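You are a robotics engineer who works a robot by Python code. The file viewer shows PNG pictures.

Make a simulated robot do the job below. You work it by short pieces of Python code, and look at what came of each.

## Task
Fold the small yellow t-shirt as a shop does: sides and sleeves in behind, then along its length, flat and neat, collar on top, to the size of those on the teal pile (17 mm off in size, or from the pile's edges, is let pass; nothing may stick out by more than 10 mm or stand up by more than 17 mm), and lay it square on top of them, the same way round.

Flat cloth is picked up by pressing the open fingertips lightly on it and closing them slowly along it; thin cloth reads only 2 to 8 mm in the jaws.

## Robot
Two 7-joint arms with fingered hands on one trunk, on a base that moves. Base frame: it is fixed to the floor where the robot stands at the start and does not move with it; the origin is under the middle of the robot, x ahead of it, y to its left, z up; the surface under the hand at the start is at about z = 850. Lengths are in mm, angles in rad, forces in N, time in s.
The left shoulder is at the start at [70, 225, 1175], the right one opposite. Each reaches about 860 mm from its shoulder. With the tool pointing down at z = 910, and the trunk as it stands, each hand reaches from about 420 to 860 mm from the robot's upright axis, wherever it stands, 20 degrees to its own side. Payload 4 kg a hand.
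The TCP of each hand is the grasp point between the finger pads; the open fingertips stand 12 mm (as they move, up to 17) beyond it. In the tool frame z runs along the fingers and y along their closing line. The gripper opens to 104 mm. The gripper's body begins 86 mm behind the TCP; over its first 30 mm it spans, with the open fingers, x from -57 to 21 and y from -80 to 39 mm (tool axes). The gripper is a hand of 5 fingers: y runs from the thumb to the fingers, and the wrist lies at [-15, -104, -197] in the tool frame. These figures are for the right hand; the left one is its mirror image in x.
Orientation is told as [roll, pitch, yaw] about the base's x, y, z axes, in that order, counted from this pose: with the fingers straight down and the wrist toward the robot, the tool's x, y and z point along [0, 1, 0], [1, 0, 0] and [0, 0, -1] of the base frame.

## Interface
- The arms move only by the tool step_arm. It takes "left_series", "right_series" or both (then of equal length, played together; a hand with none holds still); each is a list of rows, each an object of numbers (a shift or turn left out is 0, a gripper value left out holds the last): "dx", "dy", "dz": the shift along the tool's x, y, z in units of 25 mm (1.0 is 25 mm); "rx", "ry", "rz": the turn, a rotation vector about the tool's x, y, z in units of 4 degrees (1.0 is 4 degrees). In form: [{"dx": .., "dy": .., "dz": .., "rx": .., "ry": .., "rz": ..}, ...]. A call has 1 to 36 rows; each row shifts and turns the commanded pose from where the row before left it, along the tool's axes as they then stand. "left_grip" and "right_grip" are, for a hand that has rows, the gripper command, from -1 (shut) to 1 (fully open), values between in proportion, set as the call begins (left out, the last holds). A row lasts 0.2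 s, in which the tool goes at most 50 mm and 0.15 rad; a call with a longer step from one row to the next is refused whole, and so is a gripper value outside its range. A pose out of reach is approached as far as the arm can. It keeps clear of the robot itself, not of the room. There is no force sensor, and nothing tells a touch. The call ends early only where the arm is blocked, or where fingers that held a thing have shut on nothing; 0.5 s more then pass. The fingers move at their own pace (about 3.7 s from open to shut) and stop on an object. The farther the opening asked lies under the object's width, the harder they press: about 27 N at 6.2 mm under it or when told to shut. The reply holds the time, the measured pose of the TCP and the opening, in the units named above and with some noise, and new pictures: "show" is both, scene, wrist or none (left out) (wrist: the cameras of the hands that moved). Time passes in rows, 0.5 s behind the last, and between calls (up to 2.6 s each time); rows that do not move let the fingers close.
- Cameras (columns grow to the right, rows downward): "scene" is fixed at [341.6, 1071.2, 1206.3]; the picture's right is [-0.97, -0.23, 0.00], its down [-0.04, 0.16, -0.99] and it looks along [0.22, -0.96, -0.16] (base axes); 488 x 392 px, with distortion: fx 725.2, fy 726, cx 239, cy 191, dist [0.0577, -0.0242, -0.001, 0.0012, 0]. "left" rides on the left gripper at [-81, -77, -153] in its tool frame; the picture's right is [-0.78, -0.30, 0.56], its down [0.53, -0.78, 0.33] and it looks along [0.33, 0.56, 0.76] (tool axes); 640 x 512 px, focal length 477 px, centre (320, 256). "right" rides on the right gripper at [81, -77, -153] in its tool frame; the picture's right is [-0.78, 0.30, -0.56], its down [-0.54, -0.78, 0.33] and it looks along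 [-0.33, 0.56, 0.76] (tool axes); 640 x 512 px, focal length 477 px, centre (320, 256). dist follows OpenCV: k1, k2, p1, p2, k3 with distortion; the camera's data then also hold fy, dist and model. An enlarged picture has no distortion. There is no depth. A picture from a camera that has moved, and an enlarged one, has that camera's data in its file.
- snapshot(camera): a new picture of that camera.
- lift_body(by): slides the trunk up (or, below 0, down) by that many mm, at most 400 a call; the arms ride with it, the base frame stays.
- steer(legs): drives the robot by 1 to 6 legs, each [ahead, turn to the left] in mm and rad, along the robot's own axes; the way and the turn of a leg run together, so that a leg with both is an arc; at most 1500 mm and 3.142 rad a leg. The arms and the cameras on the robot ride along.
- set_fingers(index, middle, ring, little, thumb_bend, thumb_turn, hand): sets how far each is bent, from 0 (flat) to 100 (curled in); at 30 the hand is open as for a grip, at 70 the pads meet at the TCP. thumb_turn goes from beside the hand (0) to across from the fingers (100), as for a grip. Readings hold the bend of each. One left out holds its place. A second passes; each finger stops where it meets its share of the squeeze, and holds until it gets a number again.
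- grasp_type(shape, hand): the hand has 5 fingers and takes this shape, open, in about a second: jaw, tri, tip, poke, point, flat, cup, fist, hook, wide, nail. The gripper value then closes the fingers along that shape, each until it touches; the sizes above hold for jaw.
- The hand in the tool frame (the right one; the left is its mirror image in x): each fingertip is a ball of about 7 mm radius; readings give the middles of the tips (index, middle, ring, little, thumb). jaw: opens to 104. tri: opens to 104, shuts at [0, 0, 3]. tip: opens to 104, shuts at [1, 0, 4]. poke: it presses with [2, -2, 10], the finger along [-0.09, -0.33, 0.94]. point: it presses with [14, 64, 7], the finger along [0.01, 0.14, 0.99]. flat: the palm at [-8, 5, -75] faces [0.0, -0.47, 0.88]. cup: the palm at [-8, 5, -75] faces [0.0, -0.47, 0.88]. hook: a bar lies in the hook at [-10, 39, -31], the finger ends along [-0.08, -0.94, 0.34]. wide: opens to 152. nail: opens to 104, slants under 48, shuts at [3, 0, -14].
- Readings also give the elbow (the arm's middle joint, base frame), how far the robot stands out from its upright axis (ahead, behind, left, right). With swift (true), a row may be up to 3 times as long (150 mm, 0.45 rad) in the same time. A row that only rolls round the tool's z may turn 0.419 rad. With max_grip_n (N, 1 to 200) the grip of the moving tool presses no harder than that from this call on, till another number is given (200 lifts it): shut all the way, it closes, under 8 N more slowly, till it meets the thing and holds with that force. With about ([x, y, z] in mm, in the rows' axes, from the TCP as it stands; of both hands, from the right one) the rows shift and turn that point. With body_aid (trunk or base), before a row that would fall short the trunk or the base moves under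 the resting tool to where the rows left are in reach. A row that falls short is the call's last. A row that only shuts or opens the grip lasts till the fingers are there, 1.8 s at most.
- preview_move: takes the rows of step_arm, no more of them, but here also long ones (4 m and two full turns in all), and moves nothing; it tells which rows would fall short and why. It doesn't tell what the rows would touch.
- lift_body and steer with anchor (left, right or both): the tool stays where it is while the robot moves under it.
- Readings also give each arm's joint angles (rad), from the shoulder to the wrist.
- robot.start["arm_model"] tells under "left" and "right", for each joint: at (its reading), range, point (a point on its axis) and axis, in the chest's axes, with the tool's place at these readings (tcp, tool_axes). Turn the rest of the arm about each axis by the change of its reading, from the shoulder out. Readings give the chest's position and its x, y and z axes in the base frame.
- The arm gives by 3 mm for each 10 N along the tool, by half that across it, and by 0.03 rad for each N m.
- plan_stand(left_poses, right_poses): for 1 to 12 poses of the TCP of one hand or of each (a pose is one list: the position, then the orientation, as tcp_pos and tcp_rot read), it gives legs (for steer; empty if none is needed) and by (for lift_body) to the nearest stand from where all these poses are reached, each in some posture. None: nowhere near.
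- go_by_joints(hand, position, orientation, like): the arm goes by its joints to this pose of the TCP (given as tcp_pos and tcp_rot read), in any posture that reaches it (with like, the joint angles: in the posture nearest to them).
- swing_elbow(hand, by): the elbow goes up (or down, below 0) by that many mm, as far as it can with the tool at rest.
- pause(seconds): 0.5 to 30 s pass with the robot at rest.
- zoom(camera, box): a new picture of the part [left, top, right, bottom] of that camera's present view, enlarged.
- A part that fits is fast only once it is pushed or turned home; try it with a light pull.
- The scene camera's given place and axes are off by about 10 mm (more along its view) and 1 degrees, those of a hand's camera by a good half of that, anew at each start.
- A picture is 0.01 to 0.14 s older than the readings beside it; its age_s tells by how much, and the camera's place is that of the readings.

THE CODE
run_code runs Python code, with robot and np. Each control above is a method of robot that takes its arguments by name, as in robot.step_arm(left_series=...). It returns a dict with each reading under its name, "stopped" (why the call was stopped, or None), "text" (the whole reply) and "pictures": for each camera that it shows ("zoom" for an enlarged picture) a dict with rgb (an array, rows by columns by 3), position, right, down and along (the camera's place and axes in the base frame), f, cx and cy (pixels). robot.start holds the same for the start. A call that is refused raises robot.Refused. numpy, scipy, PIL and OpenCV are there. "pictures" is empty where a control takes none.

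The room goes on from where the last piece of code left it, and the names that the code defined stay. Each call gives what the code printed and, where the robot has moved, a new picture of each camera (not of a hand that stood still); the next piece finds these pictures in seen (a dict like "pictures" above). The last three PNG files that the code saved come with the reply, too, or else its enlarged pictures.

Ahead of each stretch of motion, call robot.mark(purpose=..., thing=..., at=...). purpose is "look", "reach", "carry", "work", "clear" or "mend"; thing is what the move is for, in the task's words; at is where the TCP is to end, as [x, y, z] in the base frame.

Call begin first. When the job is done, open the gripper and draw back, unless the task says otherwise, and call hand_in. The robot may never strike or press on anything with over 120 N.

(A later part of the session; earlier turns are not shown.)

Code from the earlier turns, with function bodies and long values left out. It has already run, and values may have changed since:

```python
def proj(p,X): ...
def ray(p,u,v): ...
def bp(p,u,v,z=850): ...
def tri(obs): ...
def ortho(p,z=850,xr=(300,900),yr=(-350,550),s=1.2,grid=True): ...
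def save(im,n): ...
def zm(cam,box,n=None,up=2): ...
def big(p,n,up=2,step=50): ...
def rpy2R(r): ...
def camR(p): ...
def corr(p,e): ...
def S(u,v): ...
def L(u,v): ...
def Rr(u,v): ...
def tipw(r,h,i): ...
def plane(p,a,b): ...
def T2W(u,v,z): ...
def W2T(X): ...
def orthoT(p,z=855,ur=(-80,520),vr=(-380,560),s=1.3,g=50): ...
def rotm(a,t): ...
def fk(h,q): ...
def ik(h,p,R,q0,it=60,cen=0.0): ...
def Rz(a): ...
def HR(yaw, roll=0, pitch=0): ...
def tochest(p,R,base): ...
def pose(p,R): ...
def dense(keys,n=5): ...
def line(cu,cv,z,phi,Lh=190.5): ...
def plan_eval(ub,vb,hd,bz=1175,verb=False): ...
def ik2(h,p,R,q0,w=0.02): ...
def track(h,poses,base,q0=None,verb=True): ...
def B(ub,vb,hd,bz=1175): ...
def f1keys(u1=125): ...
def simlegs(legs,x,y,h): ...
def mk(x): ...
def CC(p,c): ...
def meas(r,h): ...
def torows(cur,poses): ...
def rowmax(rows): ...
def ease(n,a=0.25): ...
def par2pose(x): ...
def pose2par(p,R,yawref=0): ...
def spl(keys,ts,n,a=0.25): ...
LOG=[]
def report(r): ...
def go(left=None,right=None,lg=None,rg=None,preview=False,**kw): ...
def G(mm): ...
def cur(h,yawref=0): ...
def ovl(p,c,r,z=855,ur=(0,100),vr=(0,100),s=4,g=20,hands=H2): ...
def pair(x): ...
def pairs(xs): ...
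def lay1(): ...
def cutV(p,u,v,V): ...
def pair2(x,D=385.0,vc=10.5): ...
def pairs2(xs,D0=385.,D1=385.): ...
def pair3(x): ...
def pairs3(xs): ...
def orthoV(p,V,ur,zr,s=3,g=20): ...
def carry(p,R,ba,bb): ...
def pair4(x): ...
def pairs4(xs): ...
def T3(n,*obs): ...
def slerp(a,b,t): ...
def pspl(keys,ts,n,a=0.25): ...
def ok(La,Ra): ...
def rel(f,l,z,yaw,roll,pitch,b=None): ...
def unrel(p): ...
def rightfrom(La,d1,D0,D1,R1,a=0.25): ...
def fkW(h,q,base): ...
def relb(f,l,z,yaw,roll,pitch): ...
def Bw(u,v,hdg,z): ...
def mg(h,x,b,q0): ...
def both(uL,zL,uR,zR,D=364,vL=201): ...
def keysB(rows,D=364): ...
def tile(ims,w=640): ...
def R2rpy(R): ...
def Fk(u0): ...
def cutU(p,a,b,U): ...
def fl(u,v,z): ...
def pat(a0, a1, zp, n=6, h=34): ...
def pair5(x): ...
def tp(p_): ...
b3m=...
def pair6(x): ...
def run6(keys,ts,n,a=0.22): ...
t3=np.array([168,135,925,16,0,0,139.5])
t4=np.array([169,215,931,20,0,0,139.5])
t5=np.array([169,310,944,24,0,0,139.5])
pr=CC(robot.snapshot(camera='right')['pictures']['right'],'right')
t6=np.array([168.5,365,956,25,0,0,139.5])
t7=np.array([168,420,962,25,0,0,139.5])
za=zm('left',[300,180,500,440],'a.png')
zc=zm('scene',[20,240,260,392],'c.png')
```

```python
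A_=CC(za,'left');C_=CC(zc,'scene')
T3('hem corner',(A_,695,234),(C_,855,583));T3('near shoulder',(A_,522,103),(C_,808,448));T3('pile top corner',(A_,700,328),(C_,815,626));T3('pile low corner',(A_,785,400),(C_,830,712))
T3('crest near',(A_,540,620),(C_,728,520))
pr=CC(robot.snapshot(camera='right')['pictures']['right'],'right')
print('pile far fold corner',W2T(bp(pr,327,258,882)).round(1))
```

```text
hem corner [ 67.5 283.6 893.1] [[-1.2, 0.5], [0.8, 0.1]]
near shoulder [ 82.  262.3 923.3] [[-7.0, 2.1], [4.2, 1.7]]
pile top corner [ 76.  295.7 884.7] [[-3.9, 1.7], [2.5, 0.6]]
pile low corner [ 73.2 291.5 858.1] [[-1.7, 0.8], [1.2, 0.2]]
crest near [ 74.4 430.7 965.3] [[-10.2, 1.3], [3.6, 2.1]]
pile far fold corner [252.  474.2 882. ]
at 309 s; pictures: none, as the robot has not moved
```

```python
print('hem',cutU(A_,695/2,234/2,72),'shoulder',cutU(A_,522/2,103/2,82),'pile corner',cutU(A_,700/2,328/2,79))
t8=np.array([167.5,443,940,25,0,0,139.5]);t9=np.array([167,455,918,26,0,0,139.5]);t10=np.array([167,458,910,26,0,1,139.5])
r=run6([t7,t8,t9,t10],[0,0.47,0.86,1],10,0.28)
za=zm('left',[300,140,520,440],'a.png');zc=zm('scene',[20,260,260,392],'c.png')
A_=CC(za,'left');C_=CC(zc,'scene')
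```

```text
hem [ 72. 258. 876.] shoulder [ 82. 252. 917.] pile corner [ 79. 276. 870.]
left 10 [9.289 0.008]
right 10 [9.289 0.008]
t 311.4 stopped None
left meas [ 95.9 453.7 912.7 -89.8  -0.2 -26. ] meas-cmd [-1.4 -0.4  1.3  0.2 -0.2 -0. ] open 0.0 q [0.78, 0.94, -1.04, 1.62, 2.24, -1.25, -1.53]
right meas [236.8 461.8 908.7  90.1   0.2  26. ] meas-cmd [ 0.  -0.1  0.1  0.1  0.2  0. ] open 0.0 q [1.4, -0.25, -1.63, 0.69, 1.55, -1.25, -0.35]
at 312 s; pictures: scene, right, left, a.png, c.png
```

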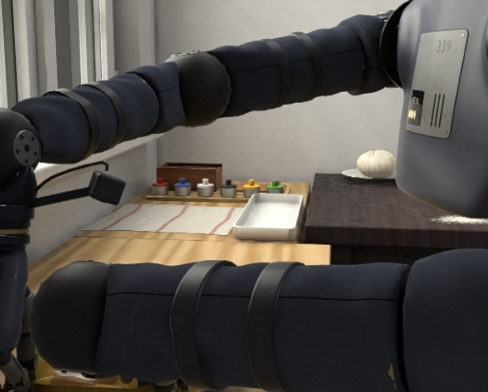

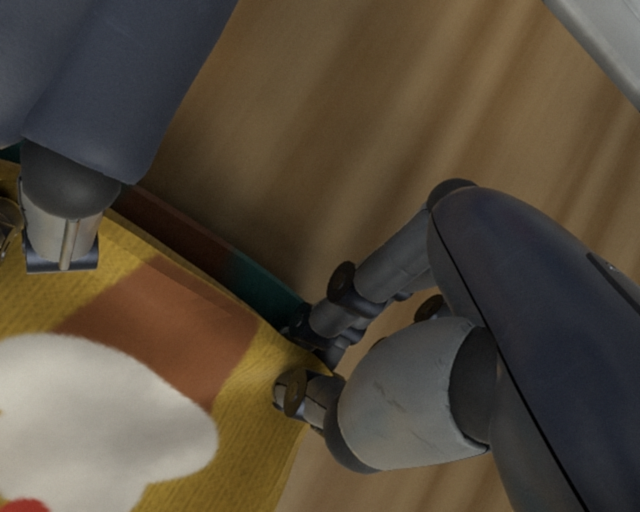

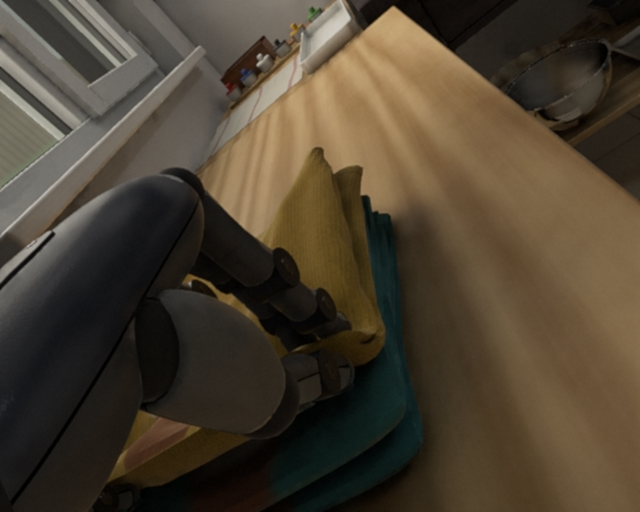

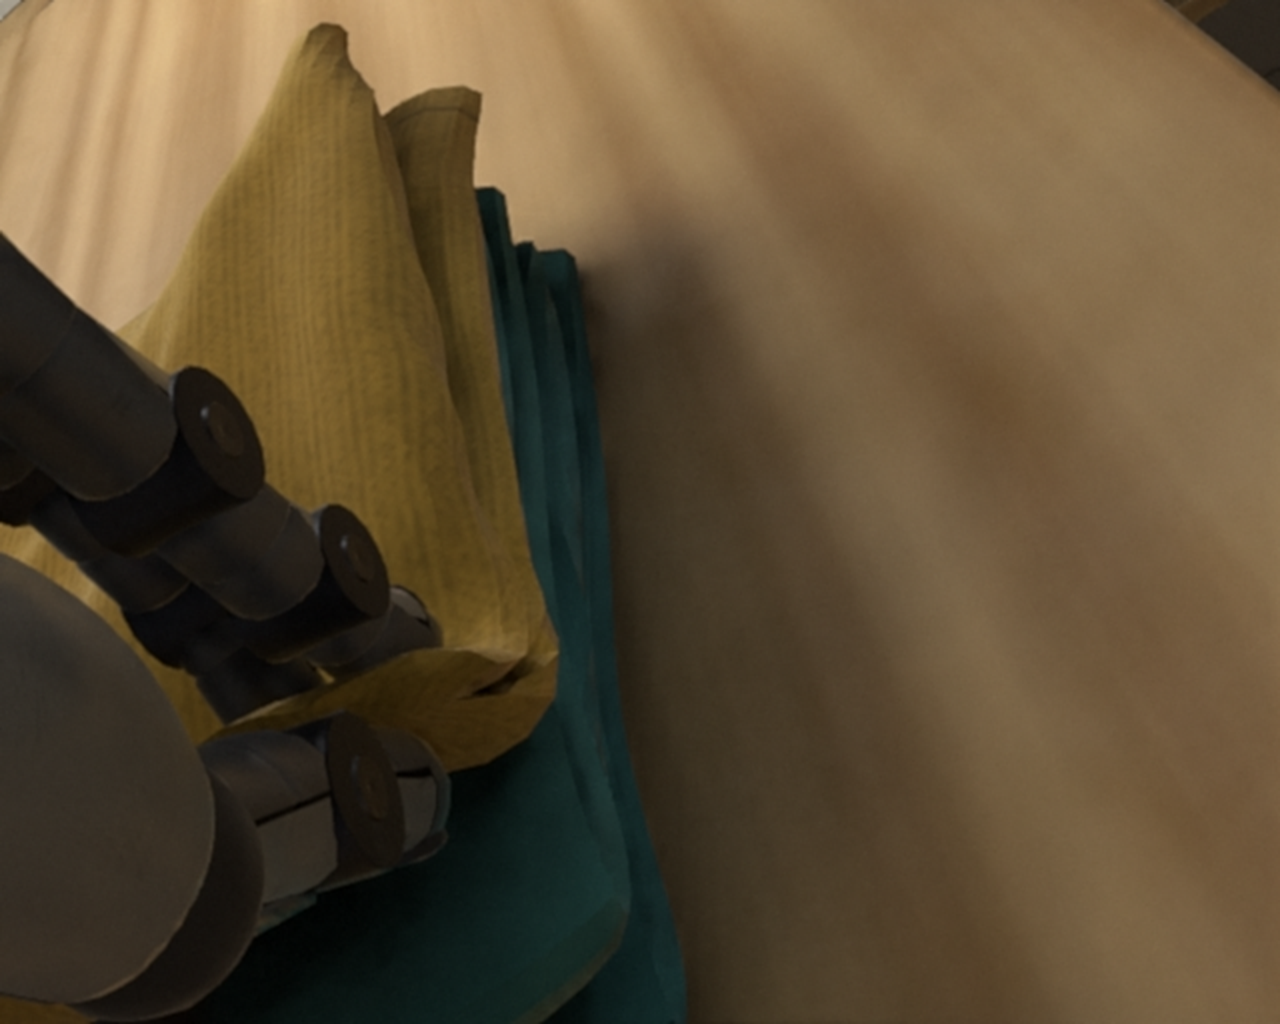

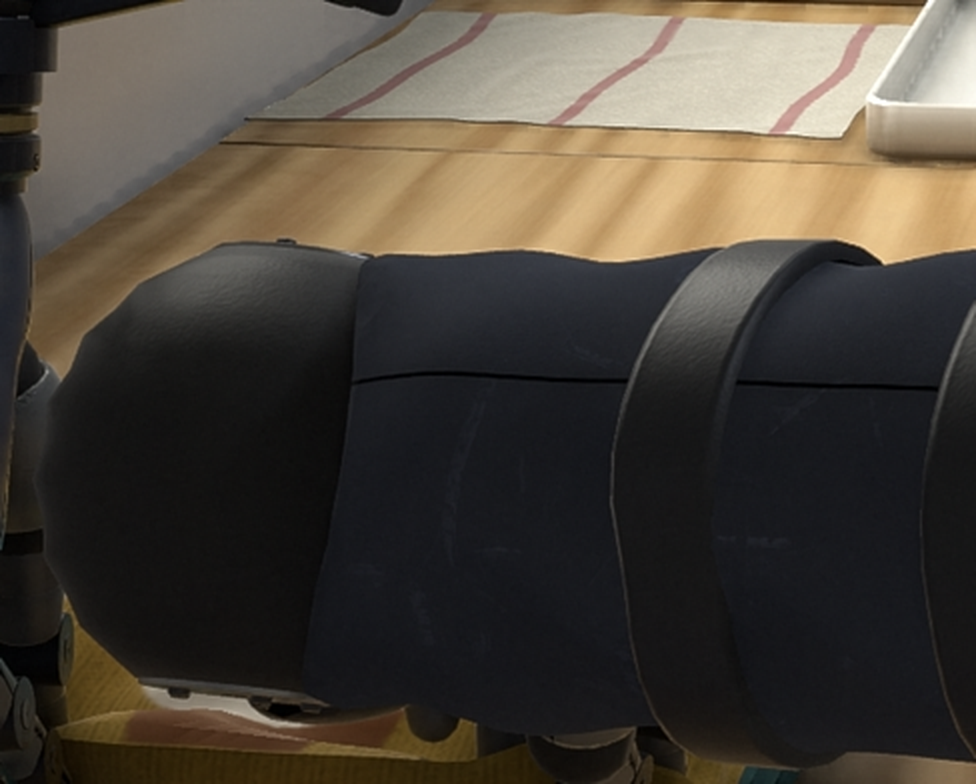

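```python
pl=CC(robot.snapshot(camera='left')['pictures']['left'],'left');pr=CC(robot.snapshot(camera='right')['pictures']['right'],'right')
print('pile near fold corner',W2T(bp(pl,404,418,881)).round(1),'low',W2T(bp(pl,421,450,857)).round(1))
for z in(895,902,910): print(z,'yellow near corner',W2T(bp(pl,385,335,z)).round(1),'cherry',W2T(bp(pr,22,515,z)).round(1),'far edge',W2T(bp(pr,277,505,z)).round(1),W2T(bp(pr,303,430,z)).round(1))
print('hem',cutU(A_,480/2,93/2,72),cutU(A_,480/2,93/2,76),'shoulder',cutU(A_,328/2,25/2,82),cutU(A_,328/2,25/2,87),'pile corner',cutU(A_,497/2,190/2,76),cutU(A_,497/2,190/2,79))
a=orthoT(pl,z=895,ur=(40,200),vr=(230,500),s=3.5,g=20);b=orthoT(pr,z=900,ur=(130,290),vr=(330,600),s=3.5,g=20);save(np.vstack([a,b]),'a.png')
```

```text
pile near fold corner [ 81.8 478.9 881. ] low [ 89.1 476.8 857. ]
895 yellow near corner [ 75.7 448.7 895. ] cherry [180.5 367.6 895. ] far edge [264.3 403.3 895. ] [257.7 434.3 895. ]
902 yellow near corner [ 72.2 457.  902. ] cherry [179.7 371.4 902. ] far edge [260.3 405.7 902. ] [253.9 435.5 902. ]
910 yellow near corner [ 68.2 466.5 910. ] cherry [178.7 375.7 910. ] far edge [255.6 408.5 910. ] [249.5 436.9 910. ]
hem [ 72. 255. 885.] [ 76. 232. 875.] shoulder [ 82. 283. 927.] [ 87. 261. 920.] pile corner [ 76. 290. 879.] [ 79. 275. 872.]
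at 315 s; pictures: a.png
```

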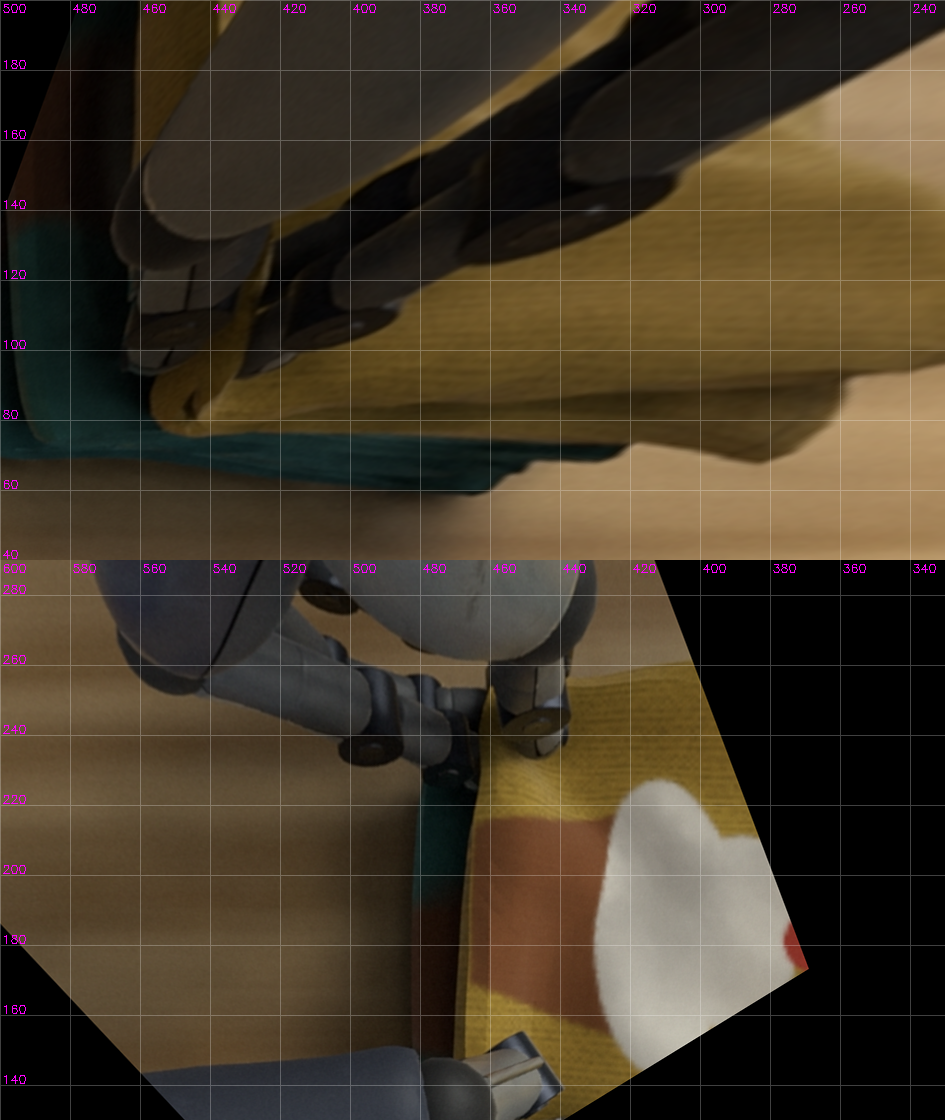

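```python
t11=np.array([167,466,910.5,25,0,1,139.5])
PP=[pair6(x) for x in spl([t10,t11],[0,1],4,0.3)];La=[a_ for a_,b_ in PP];Ra=[b_ for a_,b_ in PP]
l0,r0=La[-1],Ra[-1]
Lb=[l0+[0,0,min(4,i+1),0,0,0] for i in range(8)];Rb=[r0+[0,0,min(4,i+1),0,0,0] for i in range(8)]
Lb+=list(spl([Lb[-1],l0+[0,20,26,0,0,6],l0+[0,28,75,8,0,16],[105,495,1040,-30,8,4]],[0,0.2,0.42,1],22,0.2))
Rb+=list(spl([Rb[-1],r0+[0,18,26,0,0,-8],r0+[3,5,75,-4,0,-16],[225,350,1030,68,-4,8],[160,255,1040,35,-8,8]],[0,0.2,0.42,0.72,1],22,0.2))
if ok(La+Lb,Ra+Rb):
    r=go(La,Ra)
    robot.mark(purpose='clear',thing='yellow t-shirt: let go on the teal pile',at=T2W(105,495,1040).tolist())
    r=go(Lb,Rb,G(48),G(48));zc=zm('scene',[20,260,260,392],'c.png')
```

```text
left 34 [14.891  0.112]
right 34 [30.724  0.12 ]
t 318.5 stopped None
left meas [ 95.8 461.9 912.8 -90.    0.1 -25.1] meas-cmd [-1.4 -0.2  1.  -0.   0.1 -0.1] open 0.0 q [0.78, 0.95, -1.03, 1.62, 2.23, -1.26, -1.54]
right meas [236.6 468.3 908.7  89.9   0.1  25.6] meas-cmd [-0.2 -1.6 -0.5 -0.1  0.1  0.6] open 0.0 q [1.4, -0.28, -1.63, 0.65, 1.55, -1.25, -0.37]
t 325.9 stopped None
left meas [ 104.3  494.9 1040.6  -29.8    8.2    3.9] meas-cmd [-0.7 -0.1  0.6  0.2  0.2 -0.1] open 47.3 q [1.21, 1.13, -1.11, 2.29, 1.25, -1.26, 0.28]
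right meas [ 159.7  256.  1038.8   34.9   -7.9    8.2] meas-cmd [-0.3  1.  -1.2 -0.1  0.1  0.2] open 48.7 q [1.71, 0.52, -1.64, 2.19, 1.15, -1.5, 1.32]
at 326 s; pictures: scene, right, left, c.png
```

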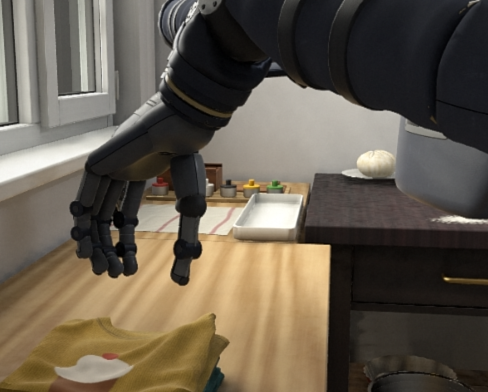

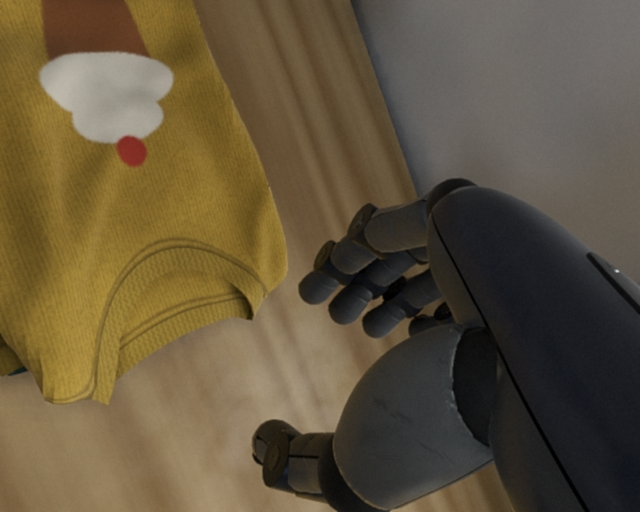

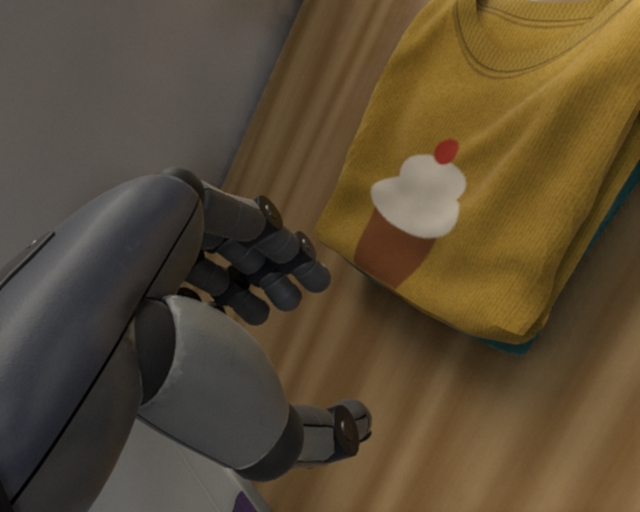

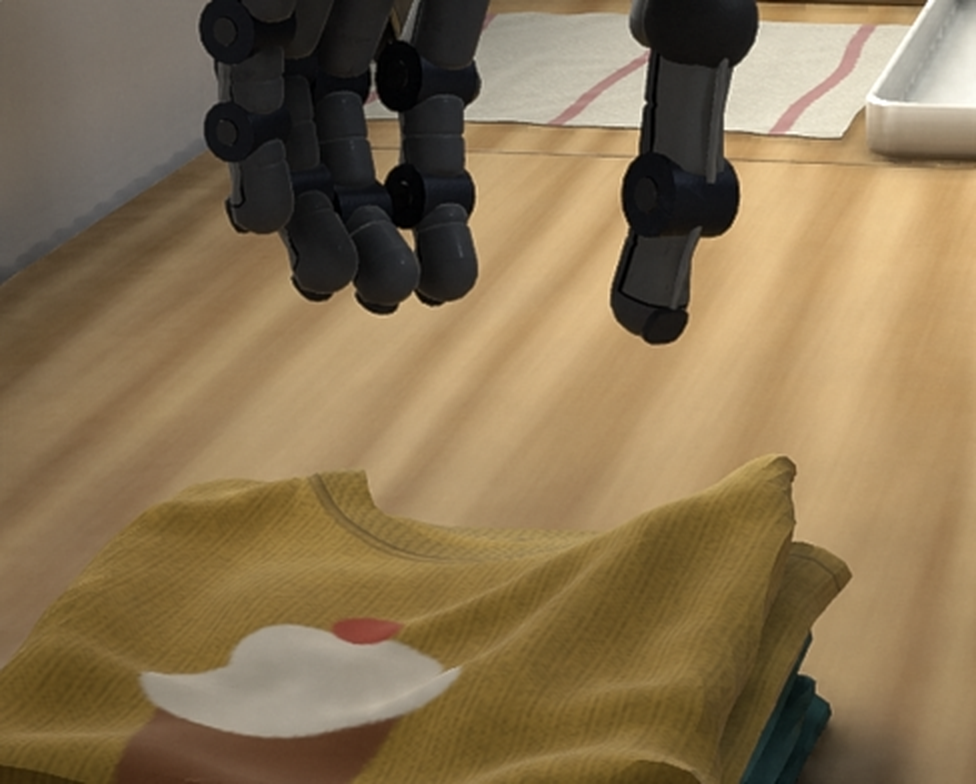

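```python
zl_=zm('left',[290,0,640,370],'a.png');zr_=zm('right',[0,0,330,430],'b.png');zs_=zm('scene',[0,290,240,392],'c.png')
L_=CC(zl_,'left');R_=CC(zr_,'right');S_=CC(zs_,'scene')
print(W2T(L_['position']).round(),W2T(R_['position']).round())
```

```text
[ -10.  440. 1191.] [  63.  310. 1190.]
at 326 s; pictures: a.png, b.png, c.png
```

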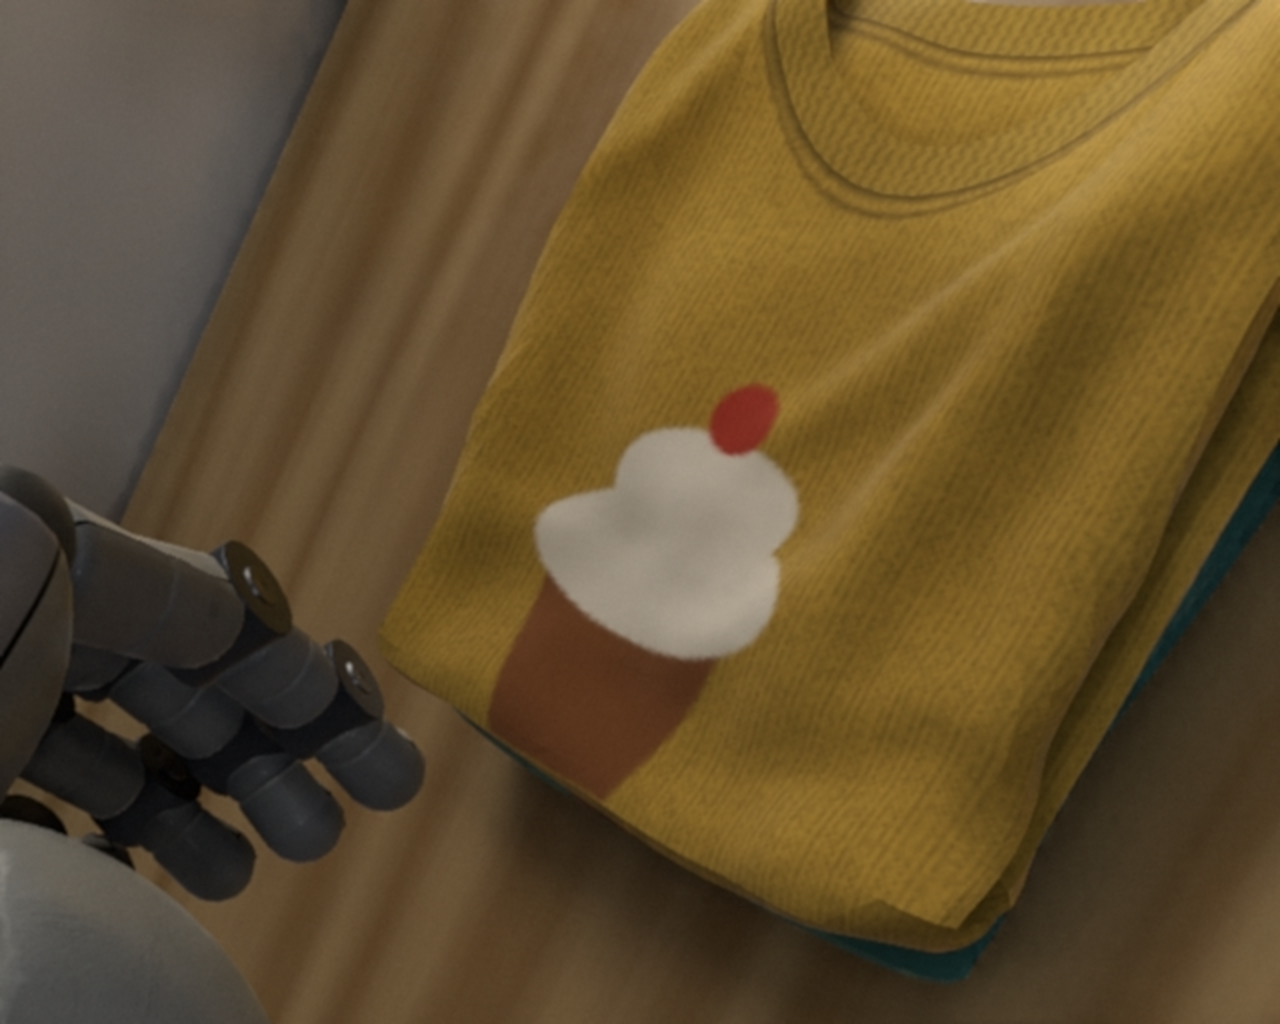

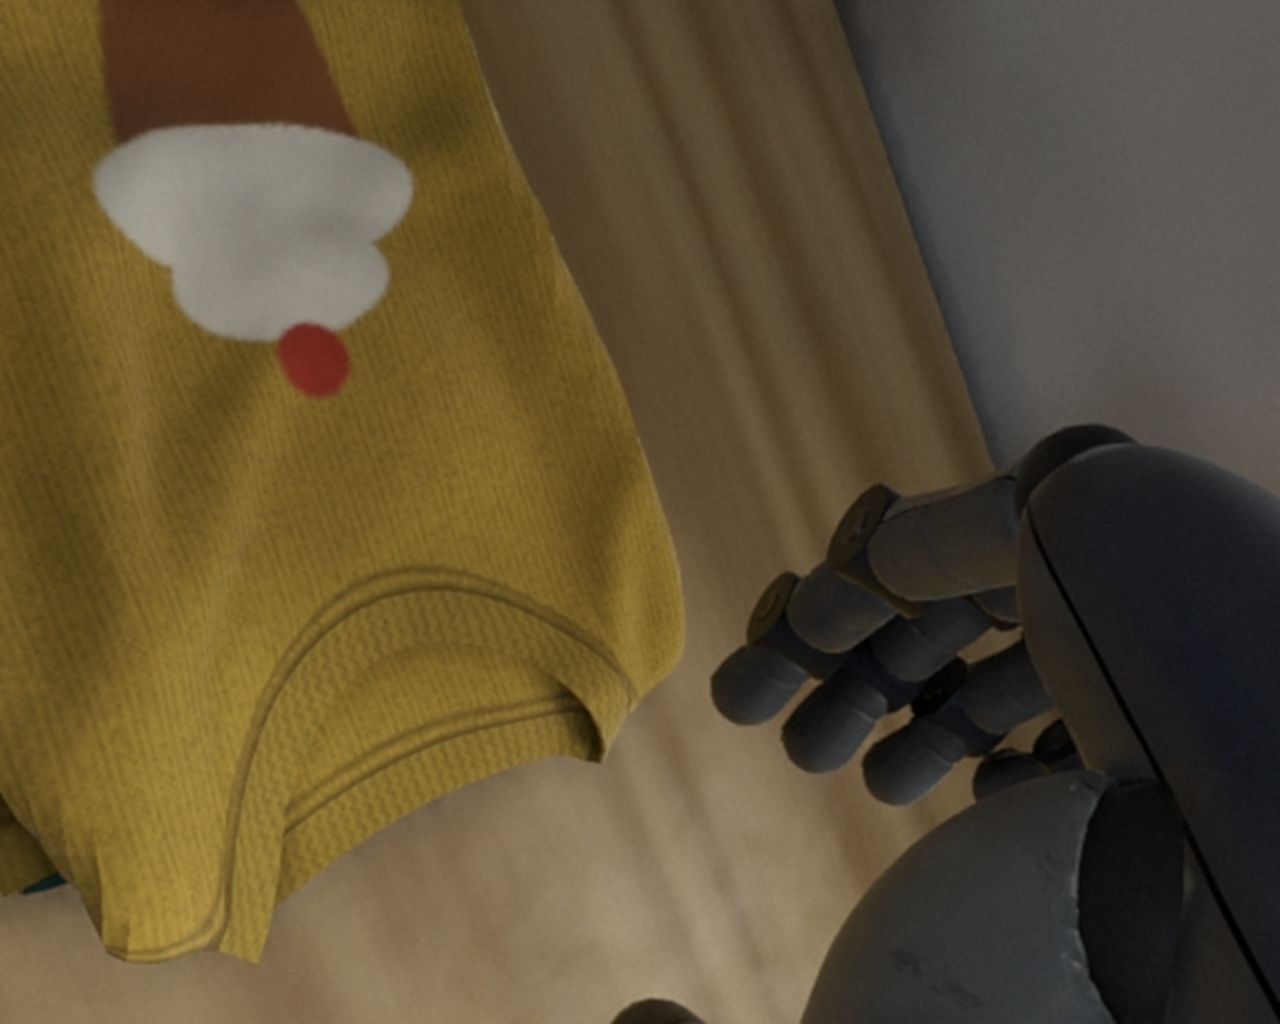

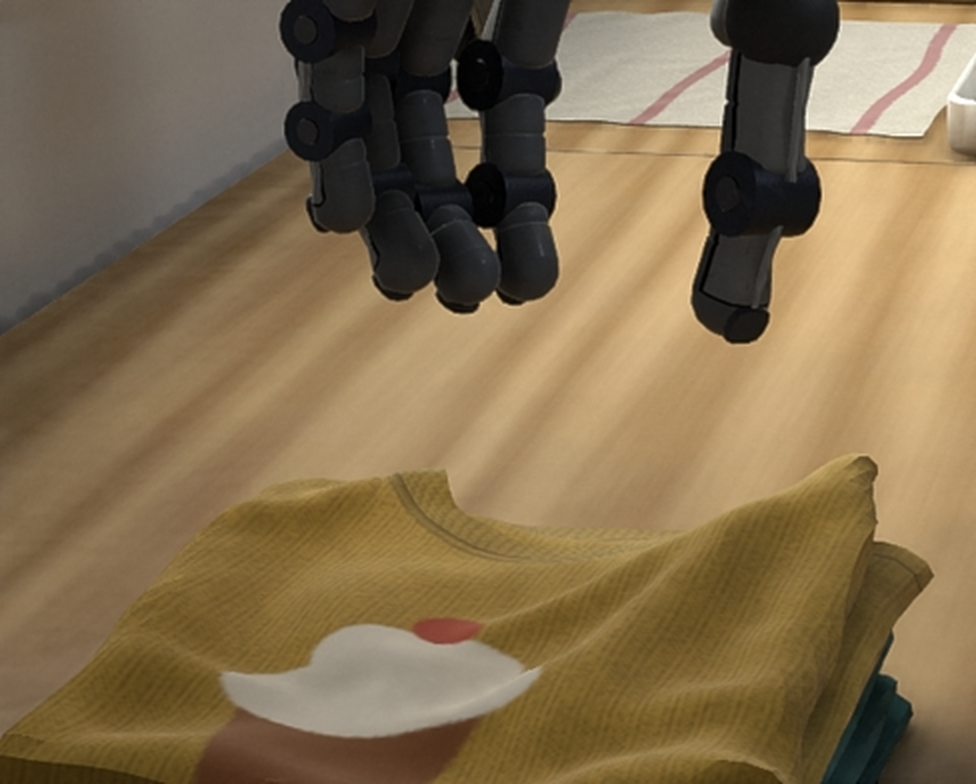

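```python
T3('cherry',(L_,744,419),(R_,314,360),(S_,448,630))
T3('cup far top',(L_,547,577),(R_,357,135),(S_,236,708))
T3('cup near top',(L_,717,659),(R_,116,145),(S_,474,721))
T3('cream far notch',(L_,615,488),(R_,375,243),(S_,310,663))
T3('far collar tip',(R_,601,762),(S_,445,471))
T3('far collar base',(R_,636,703),(S_,393,477))
T3('far shoulder',(R_,684,655),(S_,300,480))
T3('near shoulder',(R_,118,958),(S_,865,457))
T3('far fold corner',(L_,381,635),(S_,3,738))
T3('collar front',(L_,880,205),(R_,400,572),(S_,520,561))
T3('near fold top',(L_,880,900),(S_,705,765))
for z in (893,900,908,916):
    print(z,'near fold corner',W2T(bp(L_,965/2,945/2,z)).round(),'lower edge',W2T(bp(L_,1130/2,700/2,z)).round(),W2T(bp(L_,1279/2,445/2,z)).round(),'upper edge',W2T(bp(L_,1125/2,610/2,z)).round(),W2T(bp(L_,1279/2,300/2,z)).round(),'fold',W2T(bp(L_,600/2,805/2,z)).round(),'far',W2T(bp(L_,475/2,415/2,z)).round(),W2T(bp(L_,590/2,160/2,z)).round(),'near tip',W2T(bp(R_,260/2,963/2,z)).round(),'back neck',W2T(bp(R_,440/2,793/2,z)).round(),'hem',W2T(bp(R_,0,893/2,z)).round())
print('hem corner',cutV(S_,933/2,575/2,270),cutV(S_,880/2,543/2,270))
```

```text
cherry [178.4 377.8 911.6] [[0.5, -3.0], [-1.8, -1.8], [-0.8, 1.1]]
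cup far top [212.  432.3 912.6] [[0.1, -3.7], [-1.5, -2.9], [0.1, 2.1]]
cup near top [153.9 433.8 913.7] [[0.0, -3.1], [-0.9, -2.8], [0.9, 1.9]]
cream far notch [204.8 404.1 912.3] [[0.1, -3.9], [-2.7, -2.3], [-1.0, 1.5]]
far collar tip [216.5 252.6 906.6] [[2.6, -1.5], [2.6, 1.2]]
far collar base [230.4 263.6 908.9] [[-0.5, 0.3], [-0.5, -0.3]]
far shoulder [254.4 270.2 908.2] [[2.2, -1.1], [2.2, 1.3]]
near shoulder [ 90.  265.9 922.3] [[2.2, -1.3], [1.5, 0.0]]
far fold corner [251.3 468.7 919.9] [[-1.1, -0.5], [1.1, 1.0]]
collar front [176.6 320.4 907.7] [[-6.5, -2.1], [-6.5, 3.4], [-1.2, 0.6]]
near fold top [ 91.3 465.8 922. ] [[-3.8, -1.8], [3.5, 1.3]]
893 near fold corner [ 80. 468. 893.] lower edge [ 74. 407. 893.] [ 73. 350. 893.] upper edge [ 84. 390. 893.] [ 86. 321. 893.] fold [177. 482. 893.] far [280. 398. 893.] [281. 315. 893.] near tip [118. 245. 893.] back neck [174. 262. 893.] hem [ 77. 285. 893.]
900 near fold corner [ 78. 467. 900.] lower edge [ 72. 408. 900.] [ 71. 352. 900.] upper edge [ 81. 391. 900.] [ 84. 324. 900.] fold [172. 481. 900.] far [273. 399. 900.] [274. 318. 900.] near tip [116. 246. 900.] back neck [171. 264. 900.] hem [ 77. 285. 900.]
908 near fold corner [ 75. 467. 908.] lower edge [ 70. 409. 908.] [ 69. 354. 908.] upper edge [ 79. 393. 908.] [ 81. 327. 908.] fold [167. 480. 908.] far [265. 400. 908.] [267. 321. 908.] near tip [115. 248. 908.] back neck [168. 265. 908.] hem [ 77. 286. 908.]
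916 near fold corner [ 73. 466. 916.] lower edge [ 68. 410. 916.] [ 66. 357. 916.] upper edge [ 76. 394. 916.] [ 79. 330. 916.] fold [162. 479. 916.] far [257. 401. 916.] [259. 325. 916.] near tip [114. 250. 916.] back neck [165. 266. 916.] hem [ 76. 287. 916.]
hem corner [ 71. 270. 890.] [ 86. 270. 898.]
at 326 s; pictures: none, as the robot has not moved
```

```python
print([W2T(bp(L_,a/2,b/2,906)).round().tolist() for a,b in[(385,655),(460,710),(600,805),(720,880),(850,940),(940,952)]])
def fL(u,v,zb,pit=-20,yaw=-90): return np.array([u,v,zb-48,yaw,0,pit],float)
l0=cur('left',-30)
La=list(spl([l0,[102,420,945,-72,3,-12],fL(101,375,935),fL(101,375,912)],[0,0.52,0.84,1],16,0.25))
Lp=[fL(100,375,907),fL(98,375,904),fL(95,375,903),fL(92,375,902),fL(92,375,897),fL(92,375,893)]
r=LOG[-1];b=(b3m[0],b3m[1],b3m[2],r['chest position'][2])
track('left',[par2pose(x) for x in La[::3]+Lp[-1:]],b,np.array(r['left_joint angles']))
Ra=list(spl([cur('right',35),[215,170,1030,75,-4,0]],[0,1],16,0.25))
print(ok(La+Lp,Ra+[Ra[-1]]*6))
```

```text
[[258.0, 475.0, 906.0], [223.0, 478.0, 906.0], [169.0, 481.0, 906.0], [130.0, 481.0, 906.0], [97.0, 478.0, 906.0], [79.0, 471.0, 906.0]]
left [ 105.  493. 1038.] err 0.0 0.000 margin 0.24 [ 1.2   1.12 -1.1   2.27  1.25 -1.24  0.26] elbow [-200.  741. 1181.]
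left [ 104.  471. 1009.] err 0.0 0.000 margin 0.27 [ 1.09  1.16 -1.12  2.25  1.35 -1.02 -0.04] elbow [-215.  742. 1168.]
left [102. 435. 964.] err 0.0 0.000 margin 0.40 [ 0.93  1.09 -1.11  2.11  1.64 -0.88 -0.62] elbow [-209.  733. 1136.]
left [101. 394. 918.] err 0.0 0.000 margin 0.63 [ 0.8   0.91 -1.08  1.88  1.9  -1.   -1.11] elbow [-177.  705. 1086.]
left [101. 375. 877.] err 0.0 0.000 margin 0.79 [ 0.76  0.79 -1.09  1.72  1.97 -1.09 -1.32] elbow [-159.  682. 1058.]
left [101. 375. 864.] err 0.0 0.000 margin 0.82 [ 0.74  0.78 -1.1   1.69  1.96 -1.09 -1.35] elbow [-159.  679. 1053.]
left [ 92. 375. 845.] err 0.0 0.000 margin 0.83 [ 0.7   0.78 -1.11  1.68  1.95 -1.06 -1.39] elbow [-167.  678. 1047.]
left 22 [22.023  0.132]
right 22 [8.478 0.059]
True
at 326 s; pictures: scene
```

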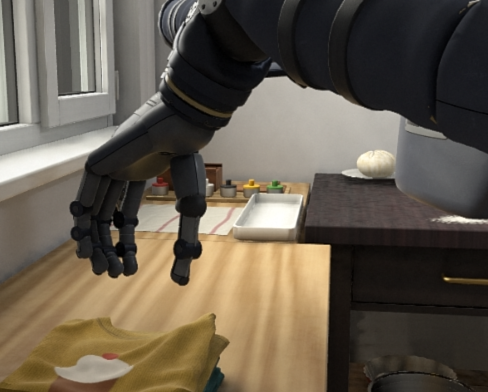

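```python
robot.mark(purpose='work',thing='yellow t-shirt: smooth the near shoulder flat on the pile',at=T2W(92,375,845).tolist())
r=robot.grasp_type(shape='flat',hand='left')
Ra=list(spl([cur('right',35),[200,200,1030,78,-4,0]],[0,1],16,0.25))
if ok(La,Ra):
    r=go(La,Ra);print([W2T(tipw(r,'left',i)).round(1).tolist() for i in range(5)],r['left_bend'])
    zr_=zm('right',[0,100,330,400],'b.png')
```

```text
left 16 [22.023  0.132]
right 16 [5.728 0.064]
t 330.4 stopped None
left meas [100.3 375.2 863.7 -89.9  -0.  -19.8] meas-cmd [-0.7  0.2 -0.3  0.1 -0.   0.2] open 0.0 q [0.8, 0.81, -1.19, 1.71, 2.01, -1.03, -1.36]
right meas [ 200.4  200.5 1028.5   77.7   -4.     0.4] meas-cmd [ 0.4  0.5 -1.5 -0.3 -0.   0.4] open 48.7 q [1.61, 0.98, -1.61, 2.17, 1.42, -0.92, 0.15]
[[87.4, 291.8, 919.7], [112.1, 282.0, 917.8], [133.6, 292.4, 919.6], [155.2, 318.1, 922.5], [60.4, 338.2, 926.6]] [0.0, 0.0, 0.0, 1.0, 70.0, 0.0]
at 330 s; pictures: scene, right, left, b.png
```

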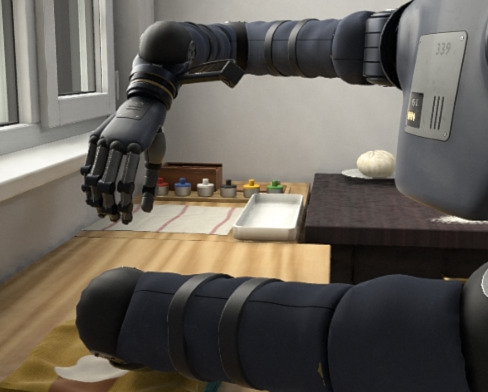

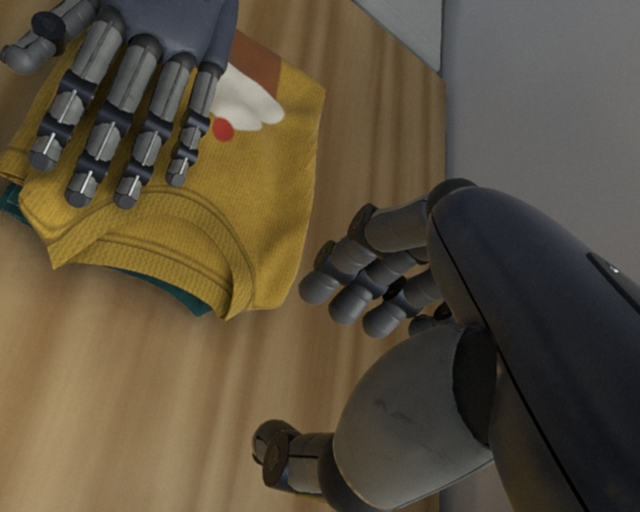

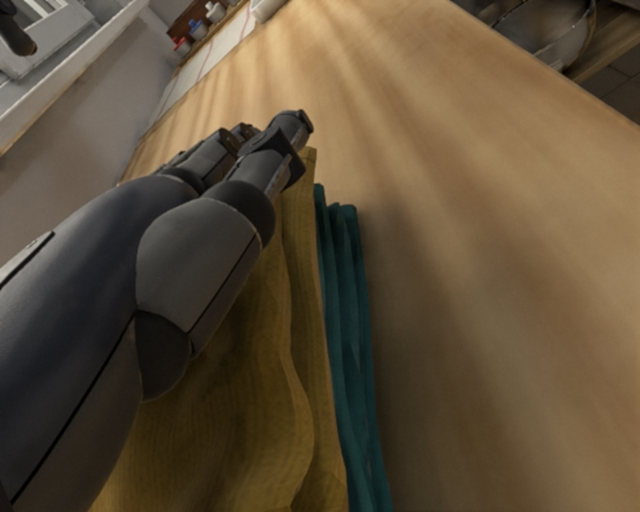

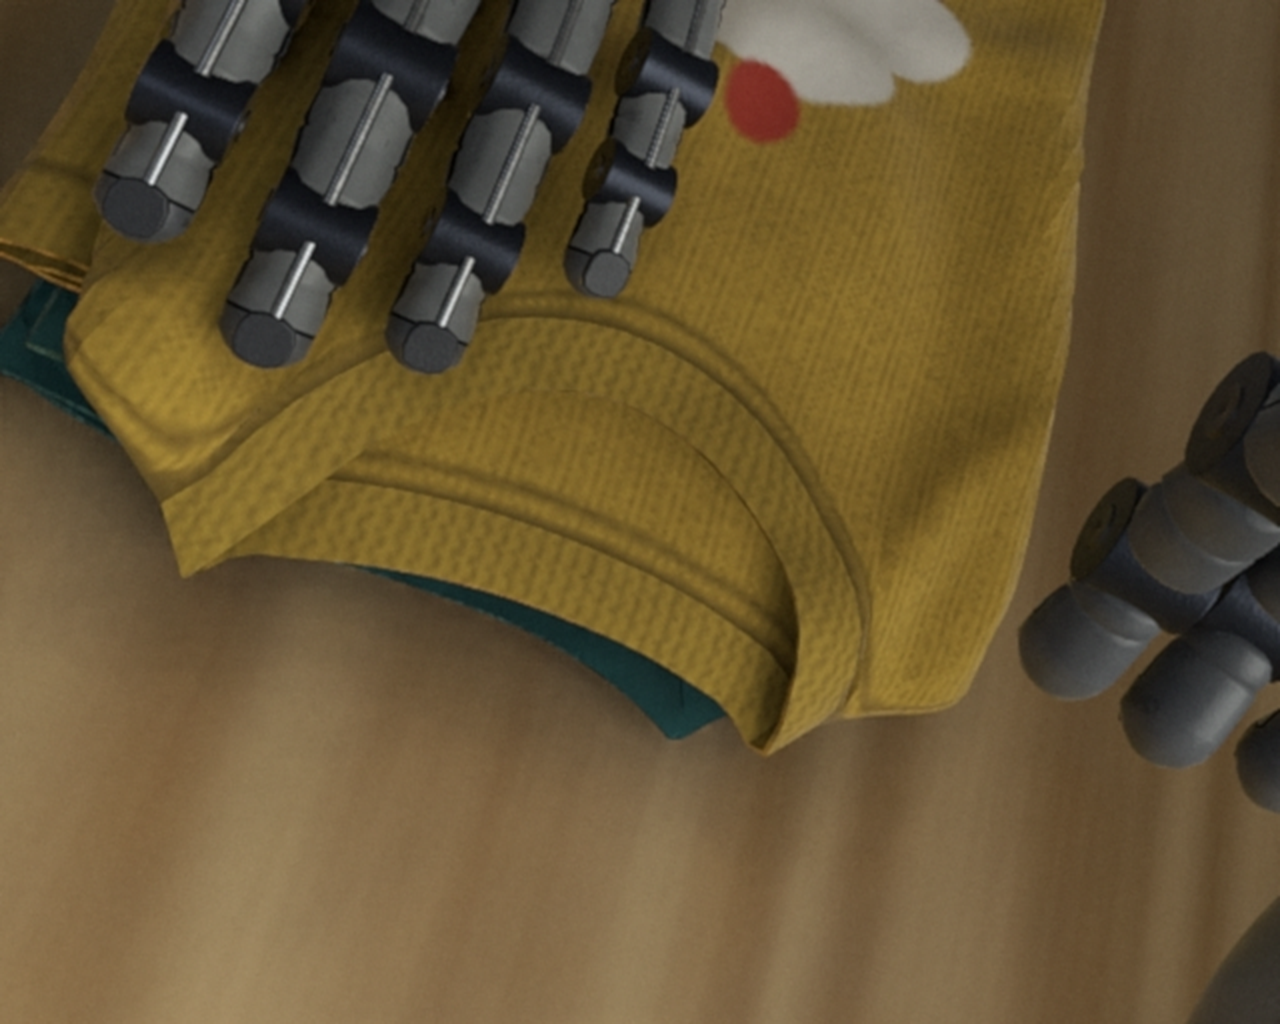

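```python
R0_=CC(zr_,'right')
Lp=[fL(101,375,907),fL(100.5,375,904),fL(98,376,903),fL(95,377.5,903),fL(92,379,903)]
r=go(Lp,None);print([W2T(tipw(r,'left',i)).round(1).tolist() for i in range(5)],r['left_bend'])
zr_=zm('right',[0,100,330,400],'b.png')
```

```text
t 331.9 stopped None
left meas [ 91.5 379.1 855.2 -89.9  -0.  -19.8] meas-cmd [-0.5  0.1  0.2  0.1 -0.   0.2] open 0.0 q [0.77, 0.83, -1.19, 1.72, 2.0, -1.03, -1.39]
right meas [ 200.3  200.4 1028.5   77.7   -4.     0.4] meas-cmd [ 0.3  0.4 -1.5 -0.3 -0.   0.4] open 48.7 q [1.61, 0.98, -1.61, 2.17, 1.42, -0.92, 0.15]
[[79.4, 297.0, 911.2], [102.3, 286.5, 909.8], [124.8, 296.3, 911.1], [146.3, 321.9, 914.0], [51.5, 342.1, 918.1]] [0.0, 0.0, 0.0, 1.0, 70.0, 0.0]
at 332 s; pictures: scene, left, b.png
```

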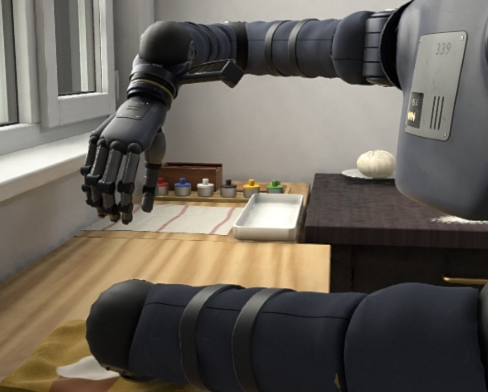

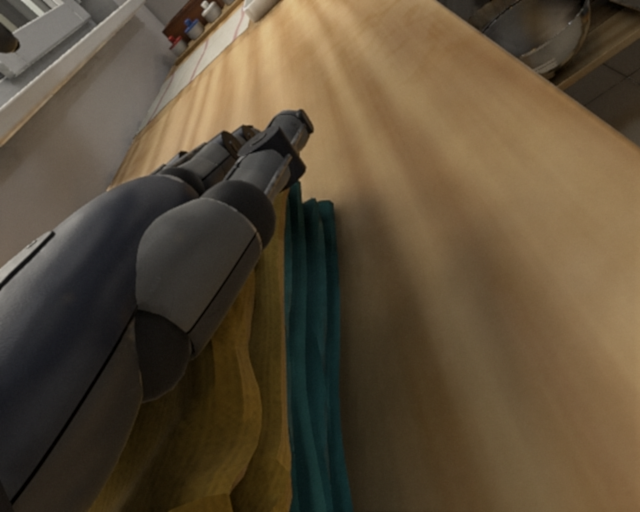

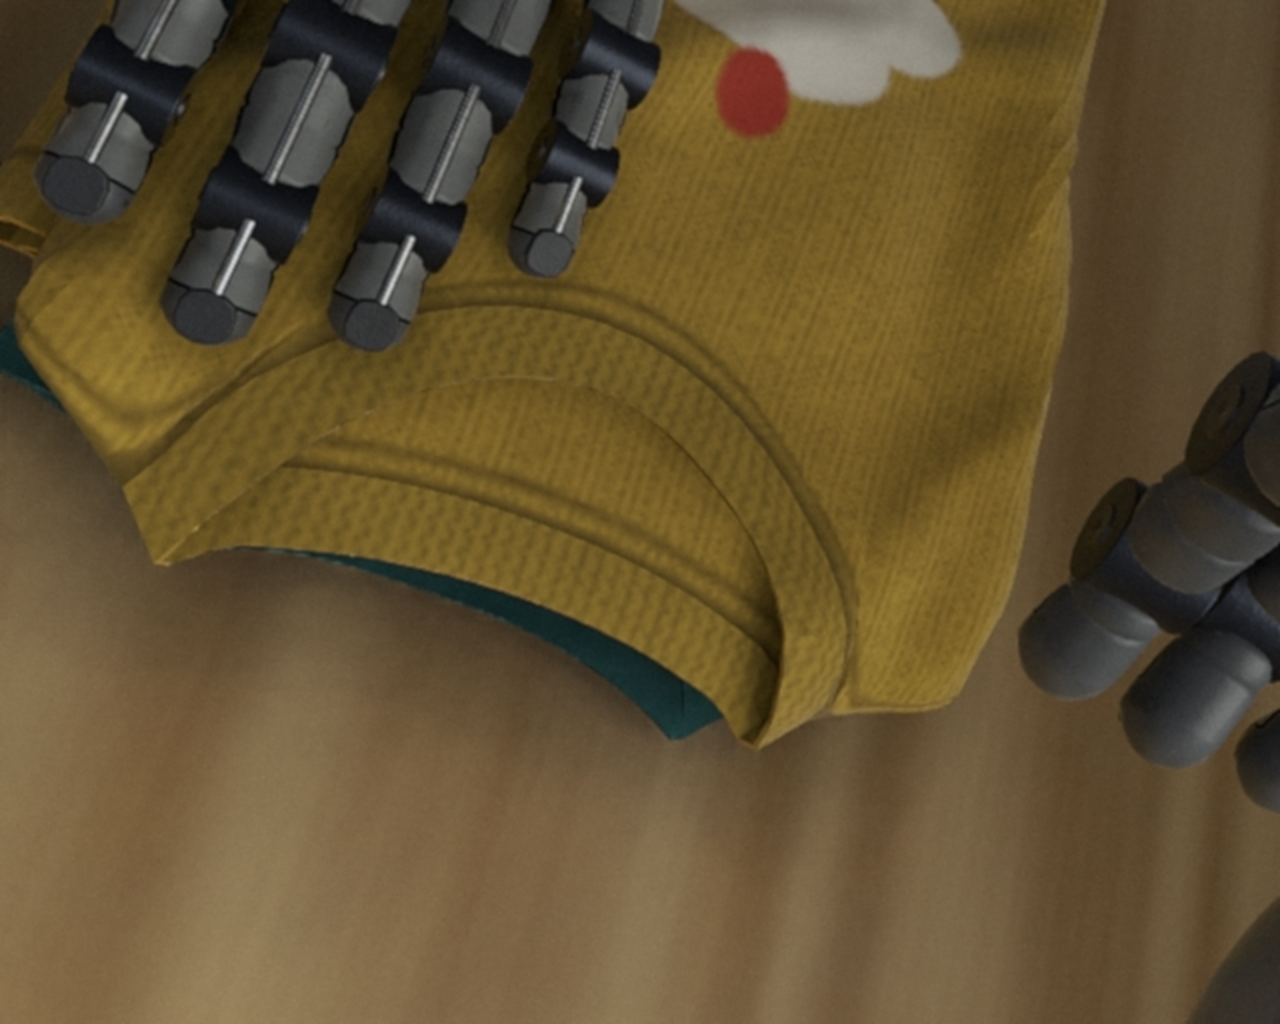

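```python
zl_=zm('left',[200,90,400,330],'a.png');pl=CC(robot.snapshot(camera='left')['pictures']['left'],'left');print(W2T(pl['position']).round())
for z in(886,891,896): print(z,[W2T(bp(pl,a,b,z)).round().tolist() for a,b in[(288,200),(286,260),(286,350),(290,450),(291,505)]])
print('teal top edge',[W2T(bp(pl,a,b,880)).round().tolist() for a,b in[(300,190),(299,300),(303,450)]])
R1_=CC(zr_,'right')
for z in(888,895): print(z,'hem inner before',W2T(bp(R0_,75/2,283/2,z)).round(1),W2T(bp(R0_,0,245/2,z)).round(1),'after',W2T(bp(R1_,38/2,255/2,z)).round(1),W2T(bp(R1_,0,218/2,z)).round(1))
for n_,a,b,z in[('near sh',(68,335),(18,310),915),('near tip',(183,576),(163,565),908),('far tip',(766,755),(755,749),906),('far sh',(962,703),(955,700),908),('cherry',(762,101),(752,92),911),('far edge',(1075,250),(1071,250),908)]:
    print(n_,W2T(bp(R0_,a[0]/2,a[1]/2,z)).round(1),W2T(bp(R1_,b[0]/2,b[1]/2,z)).round(1))
```

```text
[  9. 510. 977.]
886 [[79.0, 319.0, 886.0], [82.0, 361.0, 886.0], [84.0, 406.0, 886.0], [84.0, 441.0, 886.0], [85.0, 455.0, 886.0]]
891 [[75.0, 329.0, 891.0], [78.0, 369.0, 891.0], [80.0, 412.0, 891.0], [80.0, 445.0, 891.0], [81.0, 458.0, 891.0]]
896 [[72.0, 340.0, 896.0], [74.0, 378.0, 896.0], [76.0, 418.0, 896.0], [76.0, 449.0, 896.0], [76.0, 461.0, 896.0]]
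teal top edge [[76.0, 306.0, 880.0], [82.0, 380.0, 880.0], [85.0, 438.0, 880.0]]
888 hem inner before [ 85.4 288.4 888. ] [ 73.9 289.5 888. ] after [ 79.1 290.5 888. ] [ 72.1 294.  888. ]
895 hem inner before [ 85.7 285.1 895. ] [ 74.5 286.2 895. ] after [ 79.5 287.2 895. ] [ 72.7 290.6 895. ]
near sh [ 88.8 267.5 915. ] [ 81.8 268.2 915. ]
near tip [116.1 240.6 908. ] [112.9 241.2 908. ]
far tip [216.7 244.9 906. ] [214.3 245.3 906. ]
far sh [254.8 268.1 908. ] [253.  268.1 908. ]
cherry [179.6 376.1 911. ] [177.1 376.9 911. ]
far edge [262.8 386.9 908. ] [261.7 386.2 908. ]
at 335 s; pictures: a.png
```

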